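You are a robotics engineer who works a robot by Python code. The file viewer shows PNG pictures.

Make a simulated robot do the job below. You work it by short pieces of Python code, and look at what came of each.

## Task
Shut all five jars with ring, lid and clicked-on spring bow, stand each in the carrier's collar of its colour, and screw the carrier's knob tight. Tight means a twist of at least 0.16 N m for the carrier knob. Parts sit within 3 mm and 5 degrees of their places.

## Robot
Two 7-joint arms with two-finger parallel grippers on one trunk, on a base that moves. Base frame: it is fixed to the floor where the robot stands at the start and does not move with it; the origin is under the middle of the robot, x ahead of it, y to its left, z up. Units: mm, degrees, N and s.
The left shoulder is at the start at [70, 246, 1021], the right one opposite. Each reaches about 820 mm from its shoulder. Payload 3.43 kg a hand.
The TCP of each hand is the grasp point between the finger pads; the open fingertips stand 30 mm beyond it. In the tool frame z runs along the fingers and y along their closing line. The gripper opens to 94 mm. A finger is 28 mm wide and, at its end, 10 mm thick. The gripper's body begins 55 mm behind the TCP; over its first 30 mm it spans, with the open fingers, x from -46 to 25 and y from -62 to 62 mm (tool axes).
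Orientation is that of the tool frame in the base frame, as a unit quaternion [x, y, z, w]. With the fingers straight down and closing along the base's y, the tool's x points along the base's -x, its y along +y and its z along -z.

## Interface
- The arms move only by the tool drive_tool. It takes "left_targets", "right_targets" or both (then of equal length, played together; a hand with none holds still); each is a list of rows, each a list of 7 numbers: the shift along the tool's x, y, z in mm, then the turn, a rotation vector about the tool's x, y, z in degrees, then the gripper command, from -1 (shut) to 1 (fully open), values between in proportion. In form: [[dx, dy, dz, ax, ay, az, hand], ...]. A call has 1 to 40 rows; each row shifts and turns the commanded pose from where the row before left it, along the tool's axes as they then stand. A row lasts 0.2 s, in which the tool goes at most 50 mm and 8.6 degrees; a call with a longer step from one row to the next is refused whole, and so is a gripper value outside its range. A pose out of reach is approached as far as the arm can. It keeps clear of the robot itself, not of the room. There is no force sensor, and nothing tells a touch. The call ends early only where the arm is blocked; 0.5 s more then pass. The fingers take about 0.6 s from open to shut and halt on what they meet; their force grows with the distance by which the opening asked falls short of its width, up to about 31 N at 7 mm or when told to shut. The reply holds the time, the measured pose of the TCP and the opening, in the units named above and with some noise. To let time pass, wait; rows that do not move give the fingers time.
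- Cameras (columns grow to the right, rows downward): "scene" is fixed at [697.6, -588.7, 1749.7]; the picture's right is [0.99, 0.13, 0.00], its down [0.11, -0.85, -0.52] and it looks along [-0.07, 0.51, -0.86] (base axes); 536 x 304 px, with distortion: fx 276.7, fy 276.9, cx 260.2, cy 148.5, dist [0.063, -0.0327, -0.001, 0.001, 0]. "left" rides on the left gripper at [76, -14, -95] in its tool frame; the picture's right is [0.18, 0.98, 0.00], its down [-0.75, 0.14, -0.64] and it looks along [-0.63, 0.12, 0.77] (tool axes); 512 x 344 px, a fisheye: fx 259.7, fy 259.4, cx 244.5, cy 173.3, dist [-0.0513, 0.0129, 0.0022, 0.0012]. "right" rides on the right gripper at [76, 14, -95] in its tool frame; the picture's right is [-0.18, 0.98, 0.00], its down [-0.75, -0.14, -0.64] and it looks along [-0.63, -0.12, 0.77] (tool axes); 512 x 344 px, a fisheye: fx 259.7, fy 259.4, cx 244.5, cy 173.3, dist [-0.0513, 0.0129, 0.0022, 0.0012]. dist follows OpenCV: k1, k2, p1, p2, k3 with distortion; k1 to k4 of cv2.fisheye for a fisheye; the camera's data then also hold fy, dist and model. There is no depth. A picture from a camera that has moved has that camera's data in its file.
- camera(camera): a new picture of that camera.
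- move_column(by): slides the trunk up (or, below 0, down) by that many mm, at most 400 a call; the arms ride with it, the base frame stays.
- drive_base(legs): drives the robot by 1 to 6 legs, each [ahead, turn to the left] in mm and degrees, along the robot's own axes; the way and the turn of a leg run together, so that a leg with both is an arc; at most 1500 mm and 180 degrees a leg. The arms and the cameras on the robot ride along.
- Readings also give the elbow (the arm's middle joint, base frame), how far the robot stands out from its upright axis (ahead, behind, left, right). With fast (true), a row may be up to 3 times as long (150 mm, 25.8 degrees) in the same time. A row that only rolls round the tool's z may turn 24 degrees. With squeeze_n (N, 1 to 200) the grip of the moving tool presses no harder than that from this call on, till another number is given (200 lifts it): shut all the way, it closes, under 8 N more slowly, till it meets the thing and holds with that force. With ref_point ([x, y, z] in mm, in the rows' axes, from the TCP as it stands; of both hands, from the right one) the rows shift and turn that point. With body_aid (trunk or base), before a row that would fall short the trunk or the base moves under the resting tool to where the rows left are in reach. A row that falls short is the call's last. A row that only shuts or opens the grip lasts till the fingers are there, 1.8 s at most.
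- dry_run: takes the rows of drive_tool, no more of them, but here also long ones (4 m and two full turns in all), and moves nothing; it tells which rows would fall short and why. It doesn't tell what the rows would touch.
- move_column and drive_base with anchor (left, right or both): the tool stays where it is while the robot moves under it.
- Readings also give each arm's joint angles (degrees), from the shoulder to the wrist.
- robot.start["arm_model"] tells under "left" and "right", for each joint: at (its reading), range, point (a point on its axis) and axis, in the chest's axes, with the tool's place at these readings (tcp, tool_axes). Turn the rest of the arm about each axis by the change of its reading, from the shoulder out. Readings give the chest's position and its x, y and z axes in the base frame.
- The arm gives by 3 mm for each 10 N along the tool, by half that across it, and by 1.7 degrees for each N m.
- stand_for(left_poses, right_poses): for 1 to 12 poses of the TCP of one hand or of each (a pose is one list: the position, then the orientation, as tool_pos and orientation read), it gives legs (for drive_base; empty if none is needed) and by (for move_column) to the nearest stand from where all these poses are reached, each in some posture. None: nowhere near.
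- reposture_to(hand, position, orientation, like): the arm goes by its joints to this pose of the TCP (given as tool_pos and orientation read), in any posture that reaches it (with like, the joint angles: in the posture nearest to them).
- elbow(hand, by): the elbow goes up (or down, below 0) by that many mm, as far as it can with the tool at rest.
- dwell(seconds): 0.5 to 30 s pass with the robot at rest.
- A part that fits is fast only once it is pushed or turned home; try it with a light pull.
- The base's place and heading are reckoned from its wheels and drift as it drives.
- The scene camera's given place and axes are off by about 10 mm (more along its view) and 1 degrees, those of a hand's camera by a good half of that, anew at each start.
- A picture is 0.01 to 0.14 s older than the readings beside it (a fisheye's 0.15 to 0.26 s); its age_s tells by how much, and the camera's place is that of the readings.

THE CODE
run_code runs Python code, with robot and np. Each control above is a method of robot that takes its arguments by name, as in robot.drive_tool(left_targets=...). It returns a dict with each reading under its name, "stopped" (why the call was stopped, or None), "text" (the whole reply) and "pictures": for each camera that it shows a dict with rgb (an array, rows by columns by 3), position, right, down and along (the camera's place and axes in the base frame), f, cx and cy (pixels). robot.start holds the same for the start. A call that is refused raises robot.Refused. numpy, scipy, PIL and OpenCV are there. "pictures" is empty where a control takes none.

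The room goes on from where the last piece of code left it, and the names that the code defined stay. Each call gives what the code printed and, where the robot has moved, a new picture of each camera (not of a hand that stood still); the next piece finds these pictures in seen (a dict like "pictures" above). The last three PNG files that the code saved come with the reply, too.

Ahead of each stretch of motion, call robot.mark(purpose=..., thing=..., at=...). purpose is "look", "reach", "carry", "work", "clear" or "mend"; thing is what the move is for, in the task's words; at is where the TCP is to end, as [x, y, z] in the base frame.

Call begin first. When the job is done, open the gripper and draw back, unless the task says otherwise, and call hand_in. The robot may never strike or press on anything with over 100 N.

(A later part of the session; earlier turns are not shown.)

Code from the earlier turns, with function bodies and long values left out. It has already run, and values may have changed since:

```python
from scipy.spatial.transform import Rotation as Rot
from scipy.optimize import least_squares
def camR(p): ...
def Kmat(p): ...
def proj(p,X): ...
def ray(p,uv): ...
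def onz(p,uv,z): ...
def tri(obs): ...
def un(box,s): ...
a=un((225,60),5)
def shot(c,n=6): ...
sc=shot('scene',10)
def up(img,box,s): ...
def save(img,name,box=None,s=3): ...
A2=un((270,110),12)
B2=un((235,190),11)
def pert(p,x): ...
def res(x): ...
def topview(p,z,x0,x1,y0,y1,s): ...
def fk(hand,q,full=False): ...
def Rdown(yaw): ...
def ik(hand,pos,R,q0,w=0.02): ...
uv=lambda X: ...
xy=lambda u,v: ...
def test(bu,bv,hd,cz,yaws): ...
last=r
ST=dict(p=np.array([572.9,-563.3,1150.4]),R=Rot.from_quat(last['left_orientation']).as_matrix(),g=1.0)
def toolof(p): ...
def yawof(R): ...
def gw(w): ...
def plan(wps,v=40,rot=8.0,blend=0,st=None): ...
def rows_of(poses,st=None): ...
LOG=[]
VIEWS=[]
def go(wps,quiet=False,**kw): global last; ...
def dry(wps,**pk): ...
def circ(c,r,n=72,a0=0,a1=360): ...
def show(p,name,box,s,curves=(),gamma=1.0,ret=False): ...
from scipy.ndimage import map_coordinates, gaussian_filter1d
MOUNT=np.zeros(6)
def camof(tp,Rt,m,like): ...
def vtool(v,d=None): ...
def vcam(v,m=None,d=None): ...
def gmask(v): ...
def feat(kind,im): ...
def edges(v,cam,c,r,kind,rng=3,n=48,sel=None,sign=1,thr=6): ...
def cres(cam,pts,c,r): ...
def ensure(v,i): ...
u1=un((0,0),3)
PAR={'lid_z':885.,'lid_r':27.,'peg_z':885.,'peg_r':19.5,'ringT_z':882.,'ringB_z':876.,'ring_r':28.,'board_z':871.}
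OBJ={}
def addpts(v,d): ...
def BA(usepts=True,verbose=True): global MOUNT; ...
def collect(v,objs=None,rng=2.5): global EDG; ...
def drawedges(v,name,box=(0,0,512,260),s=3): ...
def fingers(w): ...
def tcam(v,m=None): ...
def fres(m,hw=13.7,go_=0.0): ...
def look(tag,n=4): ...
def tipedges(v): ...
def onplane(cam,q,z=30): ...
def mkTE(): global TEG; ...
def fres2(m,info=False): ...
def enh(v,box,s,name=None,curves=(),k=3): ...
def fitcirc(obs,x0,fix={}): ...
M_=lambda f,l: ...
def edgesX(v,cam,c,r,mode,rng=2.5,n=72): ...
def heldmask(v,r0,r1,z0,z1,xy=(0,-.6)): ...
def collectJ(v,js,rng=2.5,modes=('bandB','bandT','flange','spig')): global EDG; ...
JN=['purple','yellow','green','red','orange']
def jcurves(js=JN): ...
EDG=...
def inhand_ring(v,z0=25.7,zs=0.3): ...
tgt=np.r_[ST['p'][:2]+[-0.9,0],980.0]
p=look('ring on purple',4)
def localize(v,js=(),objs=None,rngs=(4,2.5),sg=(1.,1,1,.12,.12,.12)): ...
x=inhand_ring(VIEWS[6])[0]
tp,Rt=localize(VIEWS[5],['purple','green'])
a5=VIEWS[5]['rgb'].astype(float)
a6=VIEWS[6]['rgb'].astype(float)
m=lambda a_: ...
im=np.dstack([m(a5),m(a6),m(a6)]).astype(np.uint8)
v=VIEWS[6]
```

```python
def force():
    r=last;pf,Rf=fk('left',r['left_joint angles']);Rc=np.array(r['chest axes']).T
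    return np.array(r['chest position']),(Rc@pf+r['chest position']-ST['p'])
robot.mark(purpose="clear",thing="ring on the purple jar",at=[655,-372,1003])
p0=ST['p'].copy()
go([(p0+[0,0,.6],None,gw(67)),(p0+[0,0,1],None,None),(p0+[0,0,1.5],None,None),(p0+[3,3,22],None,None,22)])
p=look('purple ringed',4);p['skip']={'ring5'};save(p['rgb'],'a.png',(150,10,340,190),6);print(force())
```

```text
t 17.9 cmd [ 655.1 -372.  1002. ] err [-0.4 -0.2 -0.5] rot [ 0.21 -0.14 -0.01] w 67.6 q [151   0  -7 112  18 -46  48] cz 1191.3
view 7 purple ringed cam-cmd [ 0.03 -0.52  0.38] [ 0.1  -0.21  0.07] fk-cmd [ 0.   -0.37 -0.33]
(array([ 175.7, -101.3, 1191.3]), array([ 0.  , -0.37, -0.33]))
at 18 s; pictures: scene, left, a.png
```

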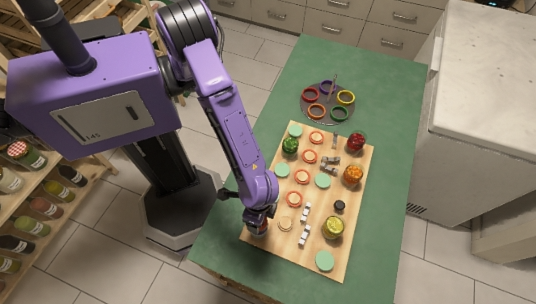

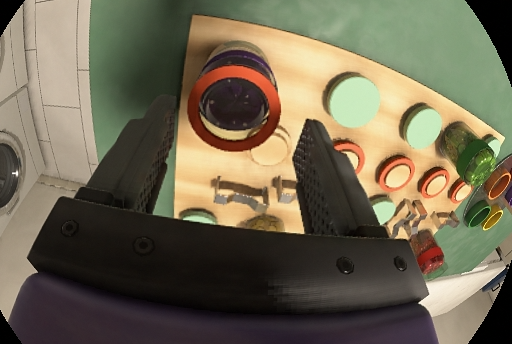

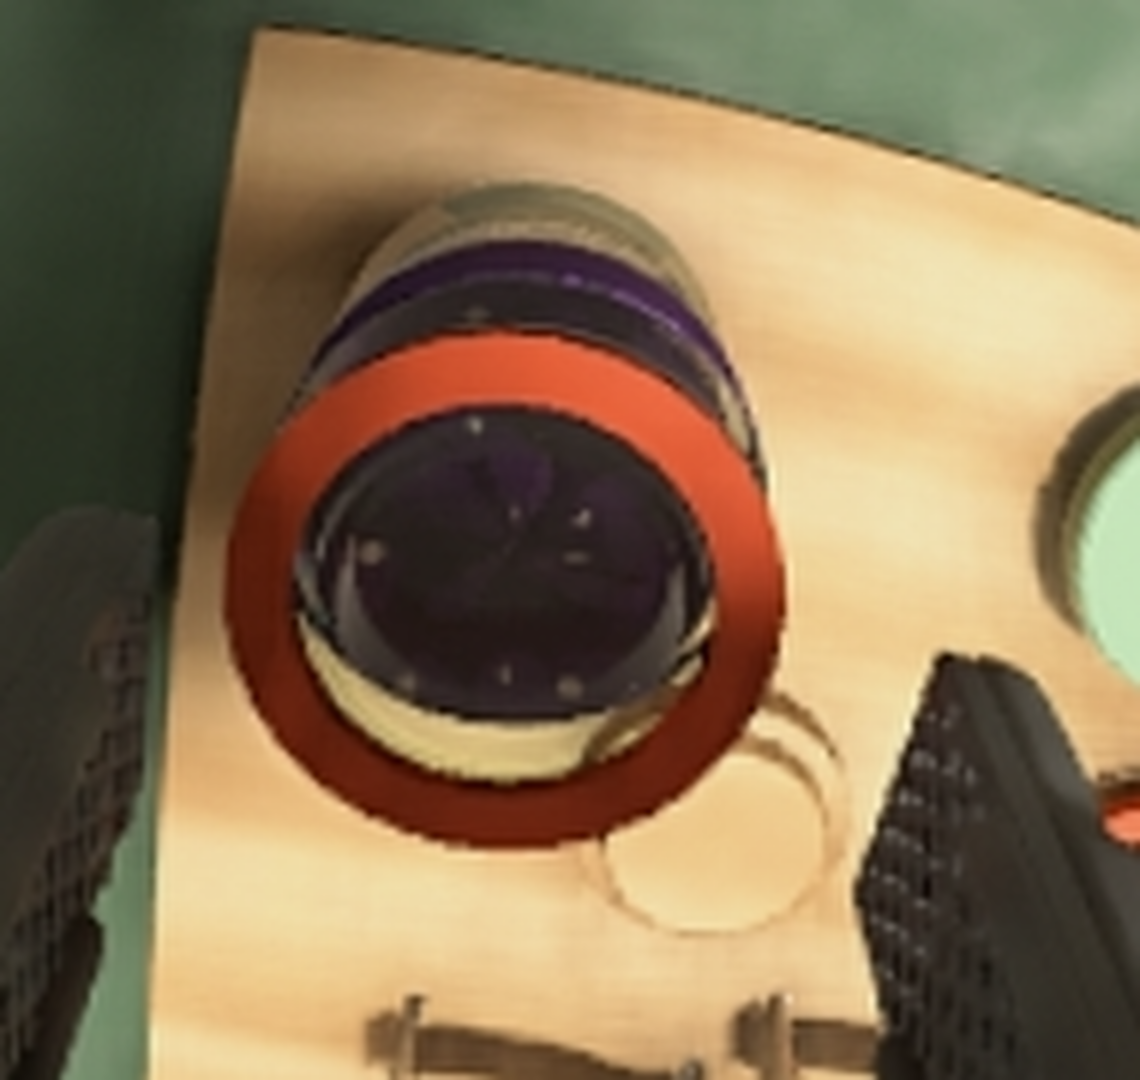

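```python
def fitring(vs,c0,T=5.0,fixr=True,draw=None):
    """ring in the world from views: centre x,y, top z, tilts"""
    def model(x,t,r,dz):
        Rr=Rot.from_euler('xy',[x[3],x[4]],degrees=True).as_matrix()
        return np.c_[r*np.cos(t),r*np.sin(t),-dz*np.ones(len(t))]@Rr.T+x[:3]
    x=np.r_[c0,0,0,21.6,28.15]
    for rng in(4,2):
        O=[]
        for v in vs:
            cam=vcam(v);im=v['rgb'].astype(float);F=im[...,0]-1.3*im[...,1];Gs=im[...,1];gm=gmask({**v,'mask':False})
            d=cam['position']-x[:3];a0=np.arctan2(d[1],d[0]);o=[]
            for t,k,dz,sg in[(np.linspace(95,265,30),1,0,1),(np.linspace(-75,75,26),1,0.0,1),(np.linspace(-70,70,24),0,0,-1)]:
                t=a0+np.radians(t);r=x[5+k];q=proj(cam,model(x,t,r,dz));Tn=proj(cam,model(x,t+.01,r,dz))-q;Tn/=np.linalg.norm(Tn,axis=1)[:,None];N=np.c_[Tn[:,1],-Tn[:,0]]
                N*=np.sign(np.sum(N*(proj(cam,model(x,t,r+.3,dz))-q),1))[:,None];s=np.arange(-rng-1,rng+1.01,.25)
                for i in range(len(t)):
                    P=(q[i]+s[:,None]*N[i])
                    if P.min()<1 or P[:,0].max()>510 or P[:,1].max()>342 or gm[P[:,1].round().astype(int),P[:,0].round().astype(int)].any():continue
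                    P=P[:,::-1].T;gs=map_coordinates(Gs,P,order=1)
                    pr=-gs if (gs[-1]-gs[0])*sg>70 else map_coordinates(im[...,0],P,order=1) if np.cos(t[i]-a0)>0 else map_coordinates(F,P,order=1)
                    g=-sg*gaussian_filter1d(pr,2.4,order=1)*4;j=4+np.argmax(g[4:-4])
                    if g[j]<5 or g[j]<g[j-1] or g[j]<g[j+1]:continue
                    o.append((t[i],k,dz,*(q[i]+N[i]*(s[j]+.125*(g[j-1]-g[j+1])/(g[j-1]-2*g[j]+g[j+1]-1e-9))),*N[i]))
            if o:O.append((cam,np.array(o)))
        fr=lambda x:np.concatenate([np.sum((proj(cam,model(x,o[:,0],np.where(o[:,1]>0,x[6],x[5]),o[:,2]))-o[:,3:5])*o[:,5:7],1) for cam,o in O]+[[(x[6]-28.15)*(10 if fixr else .1),(x[5]-21.6),x[3]*.1,x[4]*.1]])
        g=least_squares(fr,x,loss='soft_l1',f_scale=.4);x=g.x
    return x,round(float(np.median(np.abs(g.fun))),2),len(g.fun)
localize(VIEWS[7],['purple','green'])
print('on jar',fitring([VIEWS[7]],[*OBJ['Jpurple'],955]))
print('on peg',fitring([VIEWS[3]],[*OBJ['ring5'],874]),fitring([VIEWS[2],VIEWS[3]],[*OBJ['ring5'],874],fixr=False))
print('in hand, touching',fitring([VIEWS[6]],[*OBJ['Jpurple'],956]))
# ---- paths
def path(p1,yaw=None,g=None,up_=15,down=15,zc=None,via=(),vmax=46,v0=14,v1=10,rad=35,gspan=(.15,.7),st=None,yspan=None):
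    st=st or ST;p0=st['p'];p1=np.array(p1,float);zc=zc if zc is not None else max(p0[2]+up_,p1[2]+down)
    Q=[p0]+([np.r_[p0[:2],zc]] if zc-p0[2]>1 and up_>0 else [])+[np.array(w,float) for w in via]+([np.r_[p1[:2],zc]] if zc-p1[2]>1 and down>0 else [])+[p1]
    C=[Q[0]]
    for i in range(1,len(Q)-1):
        a_,b_,c_=Q[i-1],Q[i],Q[i+1];la,lc=np.linalg.norm(a_-b_),np.linalg.norm(c_-b_)
        if la<1e-6 or lc<1e-6:continue
        ra=min(rad,la-up_*.6 if i==1 and up_>0 else la/2);rc=min(rad,lc-down*.6 if i==len(Q)-2 and down>0 else lc/2);ra=max(ra,.1);rc=max(rc,.1)
        A_,B_=b_+(a_-b_)/la*ra,b_+(c_-b_)/lc*rc
        C+=[(1-s)**2*A_+2*s*(1-s)*b_+s*s*B_ for s in np.linspace(0,1,12)]
    C=np.array(C+[Q[-1]]);L=np.r_[0,np.cumsum(np.linalg.norm(np.diff(C,axis=0),axis=1))];Lt=L[-1]
    ss=np.linspace(0,Lt,400);sp=np.minimum(vmax,np.minimum(np.sqrt(v0**2+28*ss),np.sqrt(v1**2+22*(Lt-ss))))
    R0_=st['R'];R1_=R0_ if yaw is None else Rdown(yaw) if np.isscalar(yaw) else yaw
    rv=Rot.from_matrix(R0_.T@R1_).as_rotvec();ang=np.degrees(np.linalg.norm(rv))
    ya,yb=yspan if yspan else (min(up_,Lt*.3),Lt-min(down,Lt*.3))
    if yb<0:yb+=Lt
    if ang>.01:sp=np.where((ss>=ya)&(ss<=yb),np.minimum(sp,(yb-ya)/(ang/8.2)),sp)
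    T=np.r_[0,np.cumsum(np.diff(ss)/((sp[1:]+sp[:-1])/2))];n=int(np.ceil(T[-1]));out=[];g0=st['g'];g1=g0 if g is None else g
    for s in np.interp(np.linspace(0,T[-1],n+1)[1:],T,ss):
        out.append((np.array([np.interp(s,L,C[:,k]) for k in range(3)]),R0_@Rot.from_rotvec(rv*np.clip((s-ya)/(yb-ya),0,1)).as_matrix(),g0+(g1-g0)*np.clip((s/Lt-gspan[0])/(gspan[1]-gspan[0]),0,1)))
    return out
def stof(poses):return dict(p=poses[-1][0],R=poses[-1][1],g=poses[-1][2])
def run(poses,**kw):
    global last
    while poses:
        ch,poses=poses[:40],poses[40:]
        r=robot.drive_tool(left_targets=rows_of(ch),**kw);last=r
        ST['p'],ST['R'],ST['g']=ch[-1];Rm=Rot.from_quat(r['left_orientation']).as_matrix()
        LOG.append((ST['p'].copy(),ST['R'].copy(),{k:v for k,v in r.items() if k!='pictures'}))
        print('t',r['t'],'cmd',ST['p'],'yaw %.1f'%yawof(ST['R']),'err',np.array(r['left_tool_pos'])-ST['p'],np.degrees(Rot.from_matrix(Rm@ST['R'].T).as_rotvec()),'w',r['left_grip_width'],'q',np.round(r['left_joint angles']).astype(int),'chest',r['chest position'],'fk',force()[1])
        if r['stopped'] or 'short' in r['text']:
            print('STOPPED',r['stopped'],r['text']);ST['p']=np.array(r['left_tool_pos']);ST['R']=Rm
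            raise RuntimeError('stopped')
    return r
def dryp(poses):return robot.dry_run(left_targets=rows_of(poses)[:40])['text']
def boxpts(x0,x1,y0,y1,z0,z1,d=6):
    g=np.array(np.meshgrid(*[np.linspace(a_,b_,max(2,int(abs(b_-a_)/d)+1)) for a_,b_ in((x0,x1),(y0,y1),(z0,z1))])).reshape(3,-1).T
    return g[np.isin(g[:,0],(x0,x1))|np.isin(g[:,1],(y0,y1))|np.isin(g[:,2],(z0,z1))]
BODY=np.vstack([boxpts(-46,25,-62,62,-85,-55),boxpts(-55,40,-62,62,-130,-85,9)]);CAMB=boxpts(55,95,-30,12,-125,-79)
def toolpts(w):
    h=w/2;F=np.vstack([boxpts(-14,14,h,h+10,22,30,5),boxpts(-14,14,h,h+13,8,22,5),boxpts(-14,14,h,h+21,-55,8)])
    return dict(finger=np.vstack([F,F*[1,-1,1]]),body=BODY,cam=CAMB)
OBS={} # name: (x,y,r,top)
def clear(poses,skip=(),w=None,held=None,lim=12,st=None):
    st=st or ST;res={};prev=(st['p'],st['R'],st['g'])
    for ps in poses:
        for s in(.5,1):
            p=prev[0]+(ps[0]-prev[0])*s;R=ps[1];parts=toolpts(w if w else (ps[2]+1)*47.1)
            if held is not None:parts['held']=held
            for k,P in parts.items():
                X=p+P@R.T
                for n,(x,y,r,top) in OBS.items():
                    if (n in skip and k in('finger','held')) or abs(x-p[0])>170 or abs(y-p[1])>170:continue
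                    dr=np.hypot(X[:,0]-x,X[:,1]-y)-r;dz=X[:,2]-top
                    d=np.where((dr>0)&(dz>0),np.hypot(dr,dz),np.maximum(dr,dz)).min()
                    if d<res.get((n.split('#')[0],k),(lim,))[0]:res[(n.split('#')[0],k)]=(round(float(d),1),p.round().tolist())
        prev=ps
    return res
def discpts(r,z0,z1):return np.vstack([circ([0,0,z],r,24) for z in np.linspace(z0,z1,max(2,int((z1-z0)/8)+1))])
for j in JN:OBS[j]=(*OBJ['J'+j],29.5,955)
for n in'ABCDE':OBS['lid'+n]=(*OBJ['lid'+n],27.7,877.2)
for i in range(1,6):OBS['ring%d'%i]=(*OBJ['peg%d'%i],28,876)
csc=vcam(sc);kn=onz(csc,B2(1150,163),896)[0];OBS['knob']=(*kn[:2],18,900);print('knob',kn)
rod=onz(csc,a(514,212),852)[0];print('rod',rod,tri([(csc,a(555,73)),(vcam(VIEWS[1]),u1(1522,781))]));OBS['rod']=(*rod[:2],6,1015)
BOWS0={}
for n,(e1_,e2_) in dict(b1=(B2(808,405),B2(730,578)),b2=(B2(810,153),B2(755,317)),b3=(A2(638,648),A2(793,725)),b4=(A2(648,580),A2(822,580)),b5=(A2(788,275),A2(772,410))).items():
    E=onz(csc,[e1_,e2_],890);d=E[1]-E[0];BOWS0[n]=(E.mean(0),np.degrees(np.arctan2(d[1],d[0])));print(n,BOWS0[n],np.linalg.norm(d))
def setbow(n,c_,ang,top):
    for k in range(-3,4):OBS['%s#%d'%(n,k)]=(c_[0]+k*9*np.cos(np.radians(ang)),c_[1]+k*9*np.sin(np.radians(ang)),9,top)
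for n,(c_,an) in BOWS0.items():setbow(n,c_,an,892)
P=path([*(OBJ['peg4']-[0.2,0.6]),899.2],-14,gw(67),up_=0,down=25,zc=985,rad=45);print(len(P),clear(P,['ring4']),dryp(P))
```

```text
loc purple ringed tool [ 655.16 -371.54 1001.09] tool-cmd [ 0.06  0.46 -0.91] n 516 med 0.27
on jar (array([ 652.54, -374.41,  954.57,    0.71,   -4.  ,   21.35,   28.15]), 0.12, 82)
on peg (array([ 737.73, -347.49,  872.63,   -0.09,    0.1 ,   21.28,   28.15]), 0.15, 84) (array([ 737.35, -347.42,  873.42,   -0.25,    0.24,   21.13,   27.96]), 0.17, 164)
in hand, touching (array([ 652.61, -374.24,  956.7 ,   -2.58,   -0.58,   21.33,   28.15]), 0.12, 63)
knob [ 902.08 -274.81  896.  ]
rod [875.06 184.9  852.  ] (array([ 871.03,  176.19, 1014.69]), [0.0, 0.0])
b1 (array([ 797.4 , -380.01,  890.  ]), np.float64(-111.70719523800314)) 53.1616147271486
b2 (array([ 798.64, -307.03,  890.  ]), np.float64(-105.55093215934825)) 52.43961288142814
b3 (array([ 873.19, -140.  ,  890.  ]), np.float64(-24.23977872049717)) 48.117408142608305
b4 (array([ 879.18, -104.  ,  890.  ]), np.float64(6.8761453522862)) 50.69649335361491
b5 (array([893.44, -18.17, 890.  ]), np.float64(-96.21564956707662)) 50.64849577421812
7 {('purple', 'finger'): (10.4, [708.0, -317.0, 993.0])} every row is in reach
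at 18 s; pictures: scene
```

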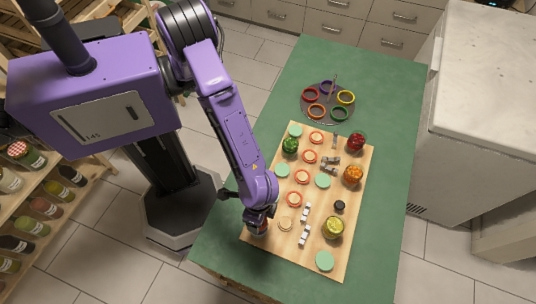

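```python
def predict(p,R,X):return proj(camof(np.array(p,float),R,MOUNT,VIEWS[0]),X)
for q in P:print(q[0],predict(q[0],q[1],circ([*OBJ['Jpurple'],955],28,5)[:4]).round().tolist())
```

```text
[ 669.34 -357.2   999.68] [[213.0, 135.0], [257.0, 91.0], [202.0, 48.0], [162.0, 99.0]]
[ 692.98 -332.6   995.84] [[167.0, 108.0], [208.0, 56.0], [150.0, 15.0], [115.0, 72.0]]
[ 723.83 -300.53  990.82] [[104.0, 71.0], [139.0, 13.0], [87.0, -19.0], [58.0, 40.0]]
[ 751.99 -271.25  974.63] [[40.0, 48.0], [67.0, -18.0], [23.0, -43.0], [1.0, 21.0]]
[ 759.6  -263.33  940.44] [[-16.0, 60.0], [3.0, -21.0], [-41.0, -48.0], [-54.0, 29.0]]
[ 759.61 -263.32  914.45] [[-59.0, 84.0], [-53.0, -13.0], [-98.0, -46.0], [-98.0, 46.0]]
[ 759.61 -263.32  899.2 ] [[-88.0, 103.0], [-97.0, -5.0], [-142.0, -44.0], [-129.0, 59.0]]
at 18 s; pictures: none, as the robot has not moved
```

```python
robot.mark(purpose="reach",thing="ring for the yellow jar",at=[759.6,-263.3,899.2])
run(path([712,-313,994],up_=0,down=0,v1=22))
p=look('to ring4',6);p['skip']={'ring5'};localize(p,['purple','green','yellow','red'])
print(fitring([VIEWS[7],p],[*OBJ['Jpurple'],955],fixr=False));print(fitring([p],[*OBJ['Jpurple'],955]))
enh(p,(60,0,200,110),9,'a.png',[circ([*OBJ['Jpurple'],PAR['spig_z']],PAR['spig_r']),circ([*OBJ['Jpurple'],PAR['flange_z']],PAR['flange_r'])],k=1.6)
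```

```text
t 19.3 cmd [ 712. -313.  994.] yaw -14.0 err [ 0.6 -0.3 -0.2] [ 0.23 -0.03 -0.14] w 67.6 q [152   8 -17 114  13 -44  39] chest [175.5, -101.3, 1191.3] fk [ 0.6   0.92 -0.24]
view 8 to ring4 cam-cmd [ 0.45 -0.32  1.1 ] [ 0.16 -0.23 -0.  ] fk-cmd [ 0.6   0.92 -0.24]
loc to ring4 tool [ 712.09 -312.96  993.31] tool-cmd [ 0.09  0.04 -0.69] n 613 med 0.28
(array([ 651.98, -374.32,  955.61,    0.53,   -4.08,   21.07,   27.95]), 0.15, 144)
(array([ 652.11, -374.61,  954.39,   -0.76,   -3.94,   20.75,   28.15]), 0.17, 66)
at 19 s; pictures: scene, left, a.png
```

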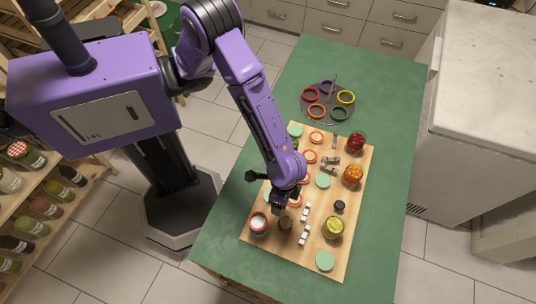

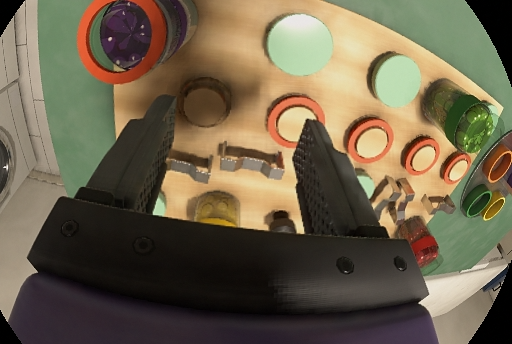

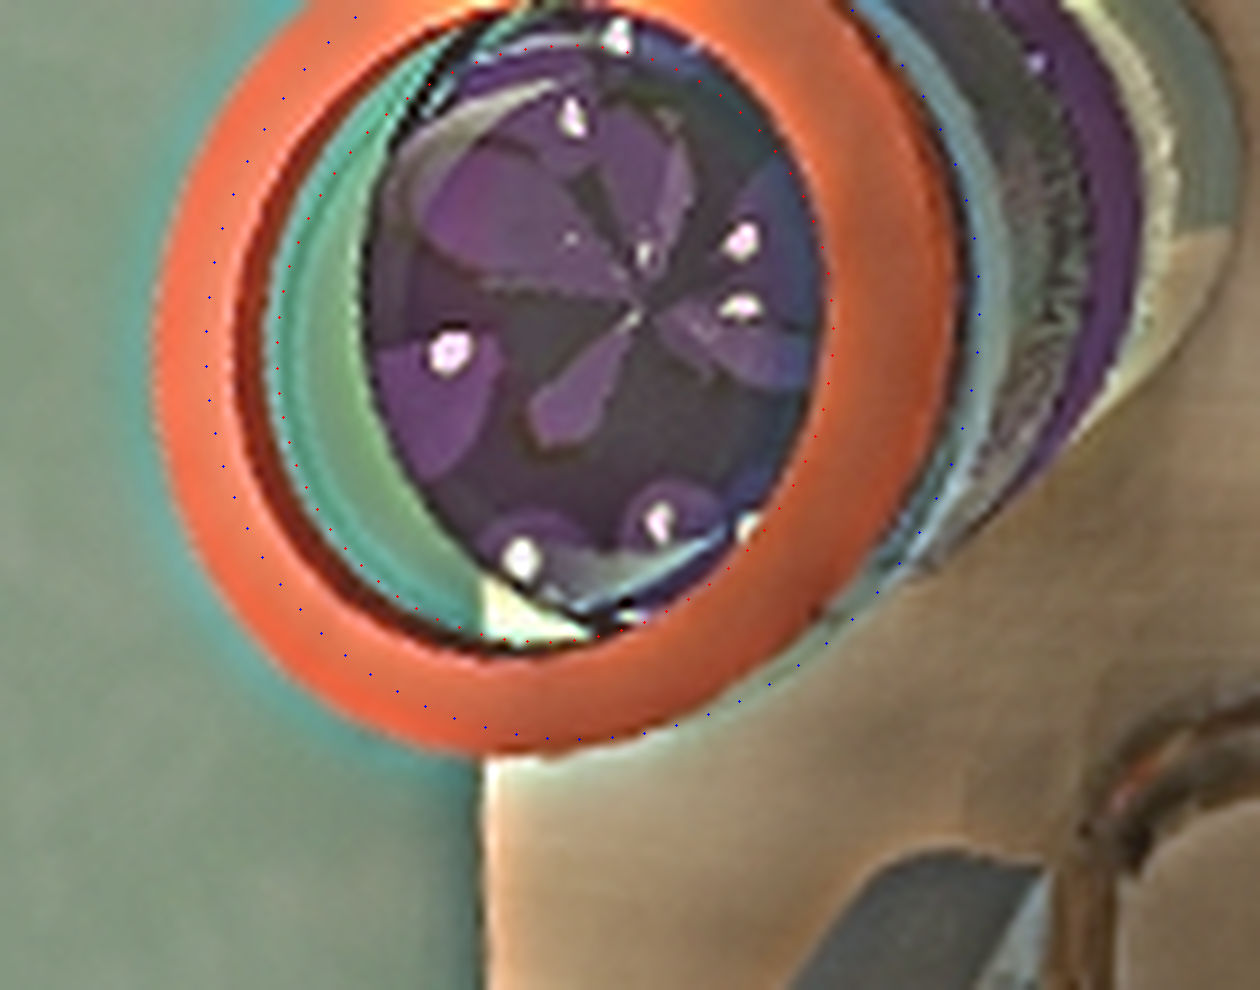

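```python
for i in(6,7,8):
    v=VIEWS[i];v['skip']={'ring5'}|({'lidC'} if i else set());collect(v);collectJ(v,['purple'],modes=('bandB','bandT'));collectJ(v,['green','red','yellow'],modes=('bandB','bandT'))
BA(False,verbose=2)
print(fitring(VIEWS[7:9],[*OBJ['Jpurple'],955],fixr=False))
for e in EDG:
    if e[1]=='Jpurple':
        r=cres(vcam(e[0]),e[4],np.r_[OBJ[e[1]],PAR[e[2]]],PAR[e[3]]);print(e[0]['tag'],e[2],len(r),np.median(r).round(2),np.median(np.abs(r)).round(2))
v=VIEWS[5];enh(v,(185,60,300,175),10,'a.png',[circ([*OBJ['Jpurple'],PAR['spig_z']],PAR['spig_r']),circ([*OBJ['Jpurple'],PAR['flange_z']],PAR['flange_r']),circ([*OBJ['Jpurple'],PAR['flange_z']-6],PAR['flange_r'])],k=2)
v=VIEWS[4];enh(v,(0,0,200,110),7,'b.png',[circ([*OBJ['Jpurple'],PAR['spig_z']],PAR['spig_r']),circ([*OBJ['Jpurple'],PAR['flange_z']],PAR['spig_r'])],k=4)
```

```text
cost 1053.7 n 5970 mount [-7.48  5.56  1.92  0.13  0.5  -0.05] sd [0.54 0.85 0.72 0.04 0.06 0.12]
{'lid_z': (876.81, 0.88), 'lid_r': (27.65, 0.07), 'peg_z': (875.54, 0.89), 'peg_r': (18.72, 0.05), 'ringT_z': (873.6, 0.9), 'ringB_z': (869.65, 0.9), 'ring_r': (27.89, 0.09), 'board_z': (859.16, 1.37), 'bandB_z': (906.81, 0.89), 'bandT_z': (925.12, 0.86), 'band_r': (28.93, 0.11), 'flange_z': (950.01, 0.81), 'flange_r': (27.92, 0.15), 'spig_z': (953.41, 0.82), 'spig_r': (19.85, 0.17)}
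  start [ 6.75 -6.02 -0.23  0.09  0.03 -0.99]
  scene [ -3.74 -18.12   0.4   -0.25   0.24  -0.46]
  stand [ 0.06 -0.3   0.15 -0.02 -0.03 -0.05]
  in1 [ 0.12 -0.52  0.46  0.03 -0.06 -0.32]
  in2 [-0.61 -1.28  0.08  0.    0.12  0.15]
  ring5 low [-0.3   0.13 -0.22 -0.03 -0.01 -0.04]
  ring5 gripped [-0.13 -0.39  0.02  0.01 -0.03  0.05]
  ring over purple [ 0.59  1.05  0.22  0.11 -0.08  0.  ]
  ring on purple [0.81 0.65 0.6  0.08 0.06 0.09]
  purple ringed [ 0.14  0.54 -0.43 -0.07 -0.01  0.03]
  to ring4 [-0.56  0.22 -0.77 -0.1   0.05  0.08]
{'lidA': [683.4, -261.6], 'lidB': [711.4, -161.3], 'lidC': [748.6, 10.7], 'lidE': [859.2, -443.1], 'lidD': [853.4, -185.1], 'peg1': [829.3, -8.6], 'ring1': [829.6, -8.1], 'peg2': [806.2, -93.3], 'ring2': [806.6, -92.7], 'peg3': [783.3, -177.8], 'ring3': [783.5, -177.6], 'peg4': [760.2, -262.4], 'ring4': [760.4, -262.5], 'peg5': [737.3, -347.1], 'ring5': [737.4, -347.2], 'cNW': [727.2, 71.6], 'cSW': [597.3, -409.3], 'cSE': [913.1, -495.8], 'cNE': [1044.0, -15.0], 'Jpurple': [653.7, -373.4], 'Jyellow': [879.0, -352.8], 'Jgreen': [731.2, -84.5], 'Jred': [962.9, -38.3]}
(array([ 652.14, -374.08,  955.7 ,    0.39,   -3.94,   21.09,   27.98]), 0.16, 144)
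in1 bandB_z 29 0.2 0.3
in1 bandT_z 28 -0.09 0.31
in1 flange_z 10 0.13 0.13
in1 spig_z 7 -0.32 0.32
in2 flange_z 26 0.08 0.21
in2 spig_z 6 0.75 0.75
ring5 low flange_z 18 0.04 0.11
ring5 low spig_z 14 0.0 0.05
ring5 gripped flange_z 16 -0.03 0.07
ring5 gripped spig_z 12 0.07 0.08
ring over purple bandB_z 25 -0.0 0.07
ring over purple bandT_z 25 -0.18 0.38
ring over purple spig_z 17 -0.26 0.26
ring on purple bandB_z 24 -0.04 0.11
ring on purple bandT_z 22 -0.04 0.46
purple ringed bandB_z 25 0.01 0.15
purple ringed bandT_z 25 0.08 0.35
to ring4 bandB_z 16 0.13 0.14
to ring4 bandT_z 12 0.23 0.82
at 19 s; pictures: a.png, b.png
```

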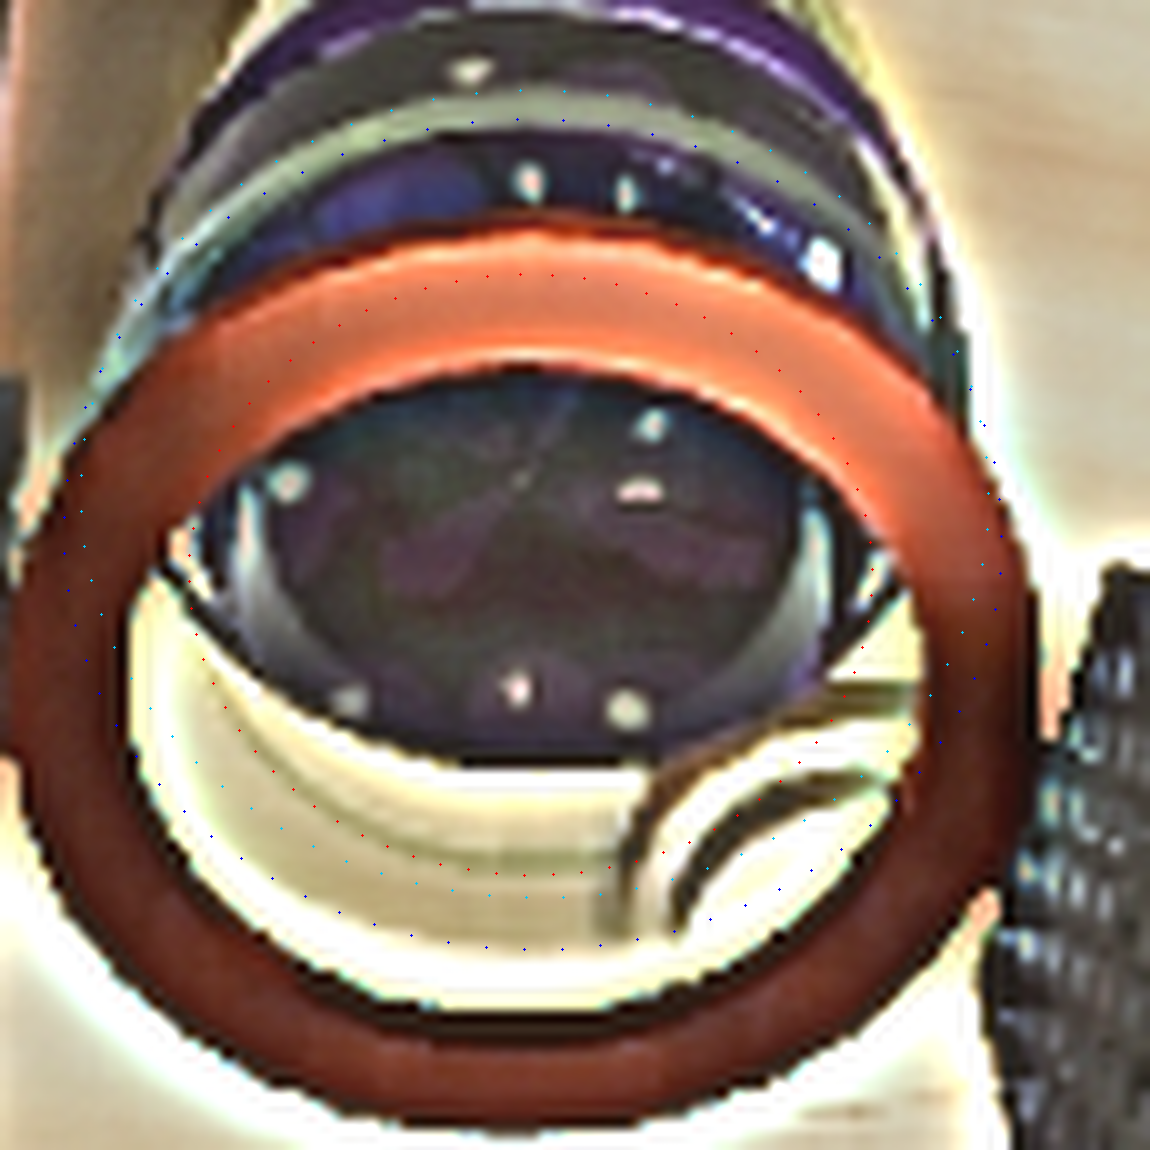

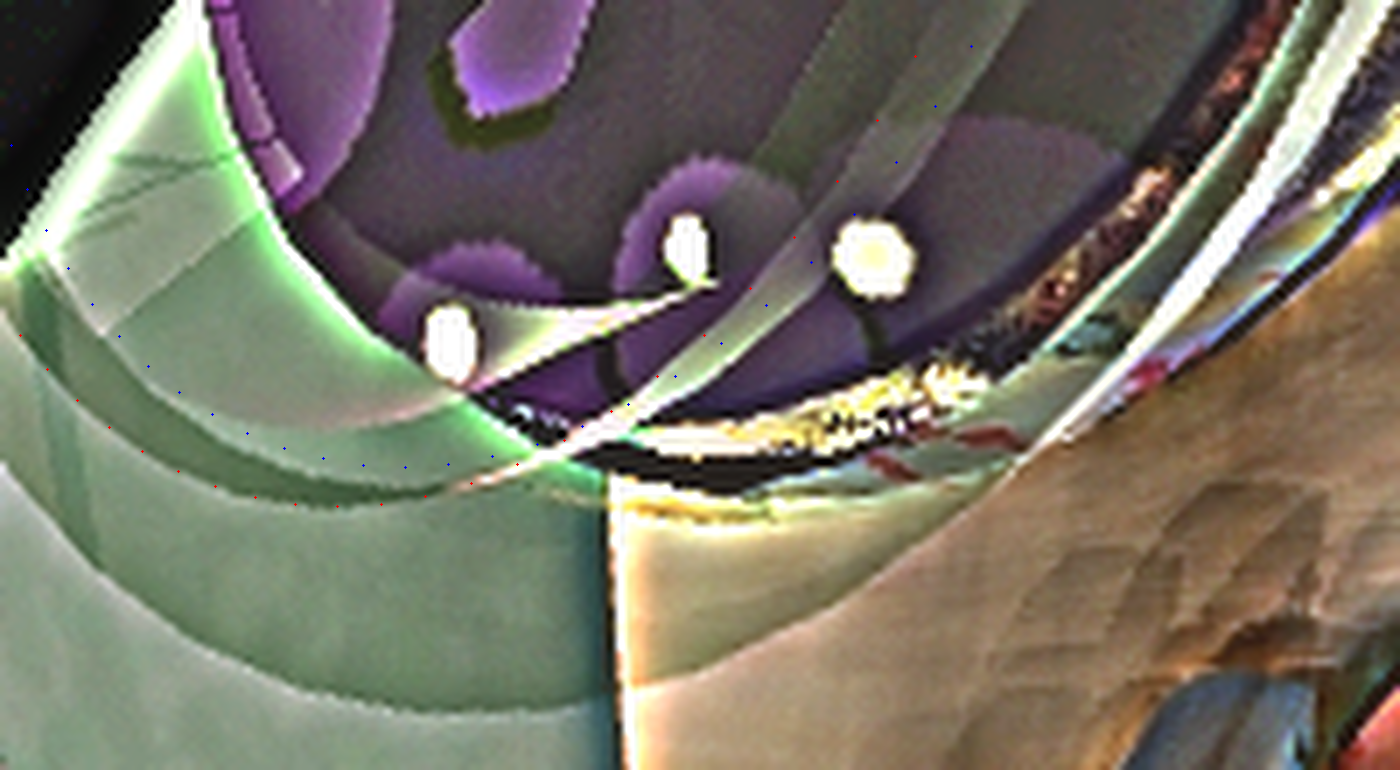

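```python
robot.mark(purpose="mend",thing="ring on the purple jar",at=[652.4,-374.4,981.2])
P=path([652.0,-374.3,981.2],-14,gw(67),up_=0,down=12,zc=996,rad=20,v1=6);print(clear(P,[],lim=8))
run(P+[(P[-1][0],P[-1][1],P[-1][2])]);run([(ST['p'],ST['R'],-1.)],squeeze_n=14)
p=look('regrip purple',4);p['held']='ring';p['skip']={'ring5','lidC'};heldmask(p,20,28.3,23,30);localize(p,['purple','green'])
print(fitring([p],[*OBJ['Jpurple'],955]),inhand_ring(p,zs=1),OBJ['Jpurple'])
save(p['rgb'],'a.png',(165,50,320,190),7)
```

```text
{('purple', 'finger'): (3.0, [652.0, -374.0, 981.0])}
t 20.7 cmd [ 652.  -374.3  981.2] yaw -14.0 err [ 0.3 -0.6  0.1] [ 0.21 -0.14 -0.01] w 67.6 q [148  -1  -7 112  18 -43  48] chest [175.9, -101.2, 1191.3] fk [-0.12 -0.04 -0.05]
t 21.8 cmd [ 652.  -374.3  981.2] yaw -14.0 err [ 0.1 -0.4 -0.2] [ 0.21 -0.14 -0.01] w 55.3 q [148  -1  -7 112  18 -43  48] chest [175.7, -101.1, 1191.3] fk [-0.11 -0.14  0.04]
view 9 regrip purple cam-cmd [-1.37  0.54  0.26] [ 0.21 -0.28  0.05] fk-cmd [-0.11 -0.14  0.04]
loc regrip purple tool [ 652.04 -373.56  981.3 ] tool-cmd [0.04 0.74 0.1 ] n 464 med 0.24
(array([ 652.38, -373.36,  955.06,    1.25,   -3.76,   21.32,   28.15]), 0.13, 66) (array([-0.42,  0.22, 25.91, -1.92, -1.61, 21.52, 28.14]), 0.2029534820104797, 82) [ 653.73 -373.42]
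at 22 s; pictures: scene, left, a.png
```

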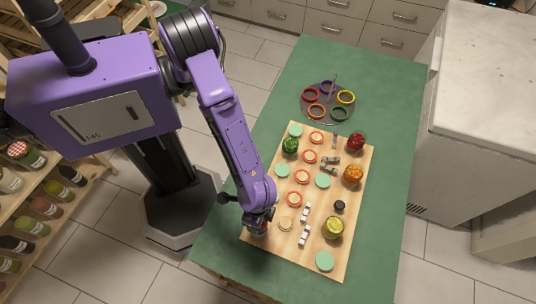

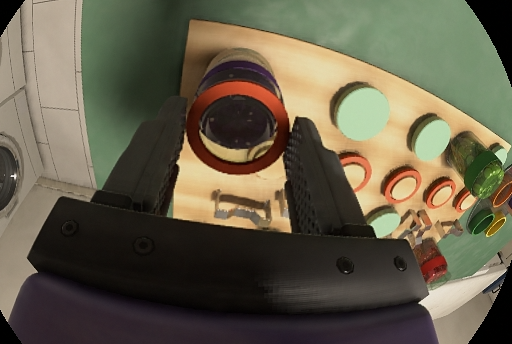

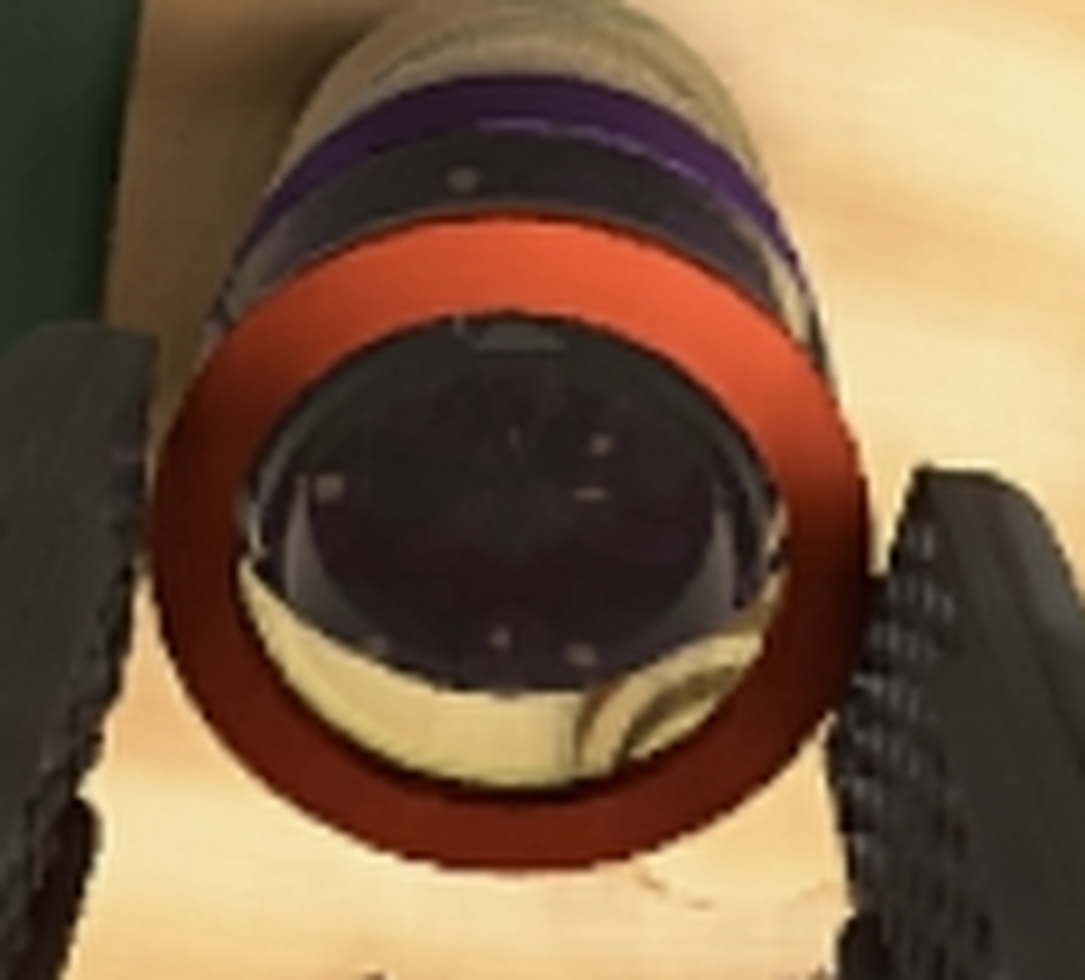

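```python
p0=ST['p'].copy();go([(p0+[1.7,0,.4],None,None),(p0+[1.7,0,.4],None,None),(p0+[1.7,0,-1.6],None,None)]);print(force())
p=look('reseat purple',4);p['held']='ring';p['skip']={'ring5','lidC'};heldmask(p,20,28.3,23,30);localize(p,['purple','green'])
print(fitring([p],[*OBJ['Jpurple'],954]),inhand_ring(p,zs=1),OBJ['Jpurple'])
save(p['rgb'],'a.png',(165,50,320,190),7)
```

```text
t 22.7 cmd [ 653.7 -374.3  979.6] err [-0.8  1.   1. ] rot [ 0.23 -0.03 -0.01] w 55.3 q [148   0  -7 112  18 -43  47] cz 1191.3
(array([ 175.3, -101.1, 1191.3]), array([-0.92, -0.32,  1.8 ]))
view 10 reseat purple cam-cmd [ 0.4  -1.63  0.37] [ 0.1  -0.13  0.21] fk-cmd [-0.92 -0.32  1.8 ]
loc reseat purple tool [ 652.91 -373.93  981.54] tool-cmd [-0.79  0.37  1.94] n 475 med 0.24
(array([ 653.41, -373.79,  954.98,    1.11,   -3.91,   21.39,   28.15]), 0.1, 64) (array([-0.37,  0.18, 25.98, -2.49, -1.44, 21.47, 28.1 ]), 0.19647315821495312, 82) [ 653.73 -373.42]
at 23 s; pictures: scene, a.png
```

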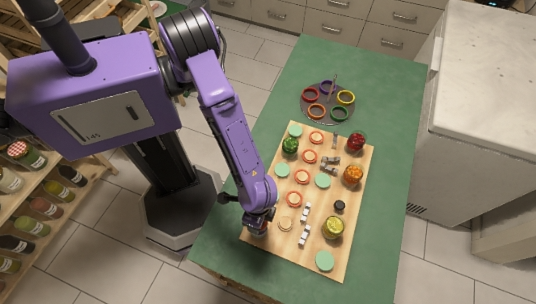

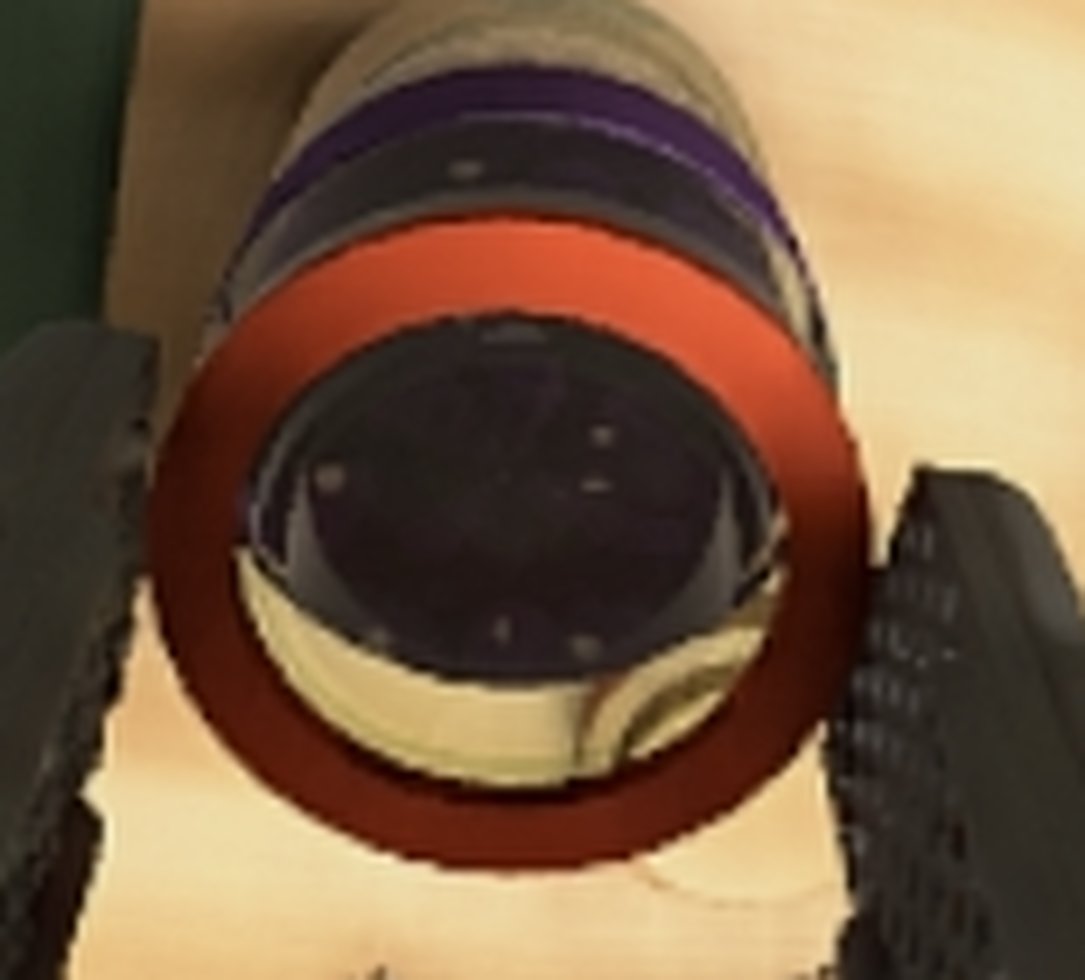

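```python
p0=ST['p'].copy();go([(p0+[0,0,1.2],None,None),(p0+[0,0,1.2],None,gw(67)),(p0+[0,0,1.2],None,None),(p0+[0,0,1.2],None,None)]);print(force())
p=look('released purple',4);p['skip']={'ring5','lidC'};heldmask(p,20,28.3,23,30);localize(p,['purple','green'])
print(fitring([p],[*OBJ['Jpurple'],954]),OBJ['Jpurple'])
save(p['rgb'],'a.png',(165,50,320,190),7)
```

```text
t 23.7 cmd [ 653.7 -374.3  980.8] err [ 1.3 -0.4 -0.4] rot [ 0.11 -0.01 -0.01] w 67.3 q [148   0  -7 112  18 -43  47] cz 1191.3
(array([ 175.6, -101.2, 1191.3]), array([ 0.01,  0.55, -0.24]))
view 11 released purple cam-cmd [ 0.19  0.64 -0.43] [ 0.05 -0.13  0.11] fk-cmd [ 0.01  0.55 -0.24]
loc released purple tool [ 654.25 -373.77  981.26] tool-cmd [0.55 0.53 0.46] n 458 med 0.25
(array([ 654.04, -373.66,  953.12,   -0.33,    0.44,   21.4 ,   28.15]), 0.12, 78) [ 653.73 -373.42]
at 24 s; pictures: scene, left, a.png
```

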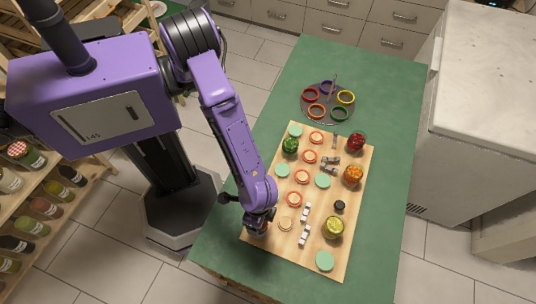

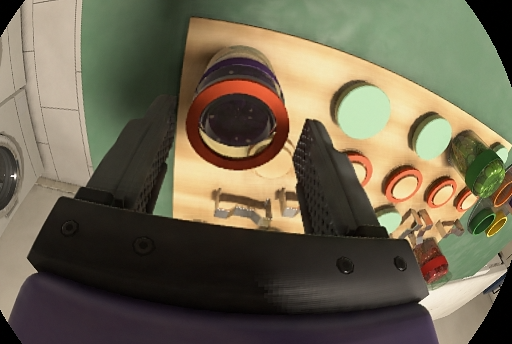

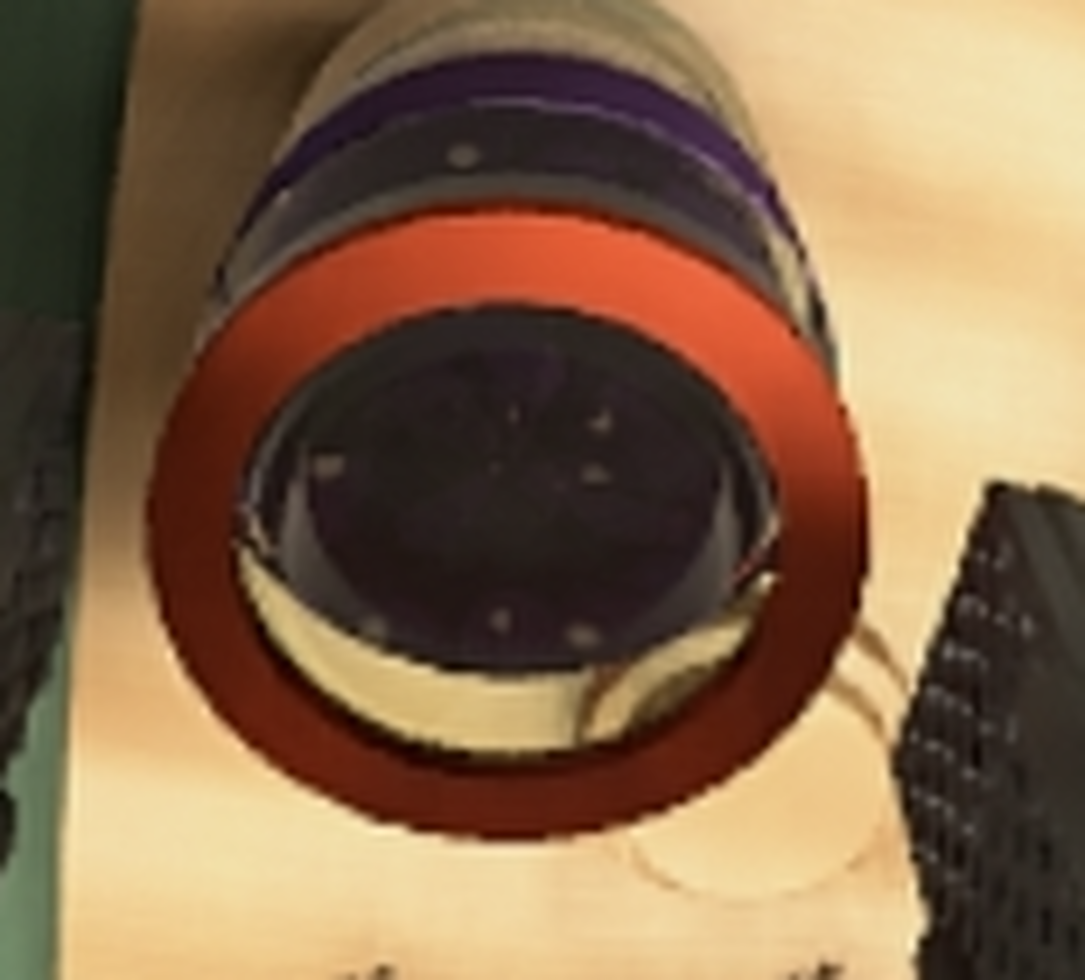

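```python
GONE={'ring5'}
def hold(n=1):return [(ST['p'].copy(),ST['R'].copy(),ST['g'])]*n
def grip(sq):run([(ST['p'].copy(),ST['R'].copy(),-1.)],squeeze_n=sq)
def chk(P,skip,minc=4,**kw):
    c_=clear(P,skip,**kw);d=dryp(P);print('rows',len(P),'clear',c_,d)
    assert d=='every row is in reach' and all(v[0]>=minc for v in c_.values())
def occl(v,js=JN):
    """skip things hidden behind a jar"""
    cam=vcam(v);sk=set(GONE)
    for n in OBJ:
        if n[:3] not in('lid','peg','rin'):continue
        X=np.r_[OBJ[n],876];d=cam['position']-X
        for j in js:
            for s in np.linspace(.02,.9,40):
                Y=X+d*s
                if Y[2]<960 and np.linalg.norm(Y[:2]-OBJ['J'+j])<42:sk.add(n)
    v['skip']=sk
def fetch_ring(i,j,yaw=-14,zc=1000,yaw2=None):
    tgt=[*(OBJ['peg%d'%i]-[0.2,0.5]),899.2]
    robot.mark(purpose="reach",thing="ring for the %s jar"%j,at=tgt)
    P=path(tgt,yaw,gw(67),up_=14,down=25,zc=zc,rad=40,v1=7);chk(P,['ring%d'%i],minc=2.9);run(P+[P[-1]]);grip(14)
    GONE.add('ring%d'%i);OBS['ring%d'%i]=(*OBJ['peg%d'%i],24,876)
    v=look('ring%d gripped'%i);v['held']='ring';heldmask(v,20,28.3,23,30);occl(v);localize(v);print('in hand',inhand_ring(v))
    assert 53.5<last['left_grip_width']<57
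def carry_ring(i,j,yaw=-14,zc=1003,off=(0,0)):
    tgt=[*(OBJ['J'+j]+off),988.5]
    robot.mark(purpose="carry",thing="ring onto the %s jar"%j,at=[tgt[0],tgt[1],980.8])
    P=path(tgt,yaw,None,up_=25,down=12,zc=zc,rad=40,v1=7);chk(P,['ring%d'%i,j],w=55.4,held=discpts(28,25,30));run(P)
    v=look('ring over '+j,6);v['held']='ring';heldmask(v,20,28.3,23,30);occl(v);return v
def fitjar(v,j,modes=('bandB','bandT','flange','spig')):
    cam=vcam(v)
    for rng in(5,3,2):
        collectJ(v,[j],rng,modes);E=[e for e in EDG if e[0] is v and e[1]=='J'+j]
        g=least_squares(lambda x:np.concatenate([cres(cam,e[4],np.r_[x,PAR[e[2]]],PAR[e[3]])*(.5 if e[2]=='bandT_z' else 1) for e in E]),OBJ['J'+j],loss='cauchy',f_scale=.5);OBJ['J'+j]=g.x
    print('jar',j,g.x,[(e[2],len(e[4]),np.median(cres(cam,e[4],np.r_[g.x,PAR[e[2]]],PAR[e[3]])).round(2)) for e in E]);OBS[j]=(*g.x,*OBS[j][2:])
def spigcurves(j):return [circ([*OBJ['J'+j],PAR['spig_z']],PAR['spig_r']),circ([*OBJ['J'+j],PAR['flange_z']],PAR['flange_r']),circ([*OBJ['J'+j],PAR['bandB_z']],PAR['band_r'])]
for j in JN:OBS[j]=(*OBJ['J'+j],29,954)
fetch_ring(4,'yellow')
v=carry_ring(4,'yellow',off=(0,-.3));localize(v);fitjar(v,'yellow')
x=fitring([v],[*OBJ['Jyellow'],962]);print(x,inhand_ring(v),'ring-jar',x[0][:2]-OBJ['Jyellow']);enh(v,(165,30,320,190),7,'a.png',spigcurves('yellow'),k=1.6)
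```

```text
rows 8 clear {('purple', 'finger'): (5.1, [657.0, -371.0, 989.0])} every row is in reach
t 25.9 cmd [ 760.01 -262.88  899.2 ] yaw -14.0 err [ 2.19 -0.12 -1.2 ] [ 0.11 -0.01  0.11] w 67.3 q [139  20 -21 109   7 -30  27] chest [175.9, -101.2, 1191.3] fk [ 1.14  0.99 -0.17]
t 27.2 cmd [ 760.01 -262.88  899.2 ] yaw -14.0 err [ 1.79 -0.42 -0.9 ] [ 0.11 -0.01  0.11] w 55.1 q [139  20 -21 109   7 -30  27] chest [175.7, -101.2, 1191.3] fk [-0.19  0.69 -0.35]
view 12 ring4 gripped cam-cmd [ 1.14  0.18 -0.97] [ 0.08 -0.17  0.04] fk-cmd [-0.19  0.69 -0.35]
loc ring4 gripped tool [ 760.67 -263.01  898.51] tool-cmd [ 0.65 -0.13 -0.69] n 342 med 0.29
in hand (array([-0.84,  0.36, 25.73,  0.8 ,  0.27, 21.92, 28.24]), 0.2821977805139179, 82)
rows 8 clear {} every row is in reach
t 29.3 cmd [ 878.97 -353.14  988.5 ] yaw -14.0 err [-0.07  0.24 -0.1 ] [ 0.11 -0.01  0.11] w 55.3 q [129  22 -16  69  17 -67  39] chest [175.5, -101.0, 1191.1] fk [0.75 0.66 0.23]
view 13 ring over yellow cam-cmd [ 0.27 -0.24  0.22] [ 0.17 -0.1   0.01] fk-cmd [0.75 0.66 0.23]
loc ring over yellow tool [ 879.32 -353.2   989.03] tool-cmd [ 0.35 -0.06  0.53] n 154 med 0.26
jar yellow [ 877.8  -352.45] [('bandB_z', 24, np.float64(-0.21)), ('bandT_z', 24, np.float64(0.92)), ('spig_z', 23, np.float64(-0.07))]
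(array([ 878.46, -352.93,  965.02,   -0.03,    0.83,   20.82,   28.15]), 0.37, 59) (array([-0.44,  0.13, 25.71,  0.09,  0.6 , 21.43, 28.13]), 0.10158090670983218, 82) ring-jar [ 0.66 -0.48]
at 29 s; pictures: scene, left, a.png
```

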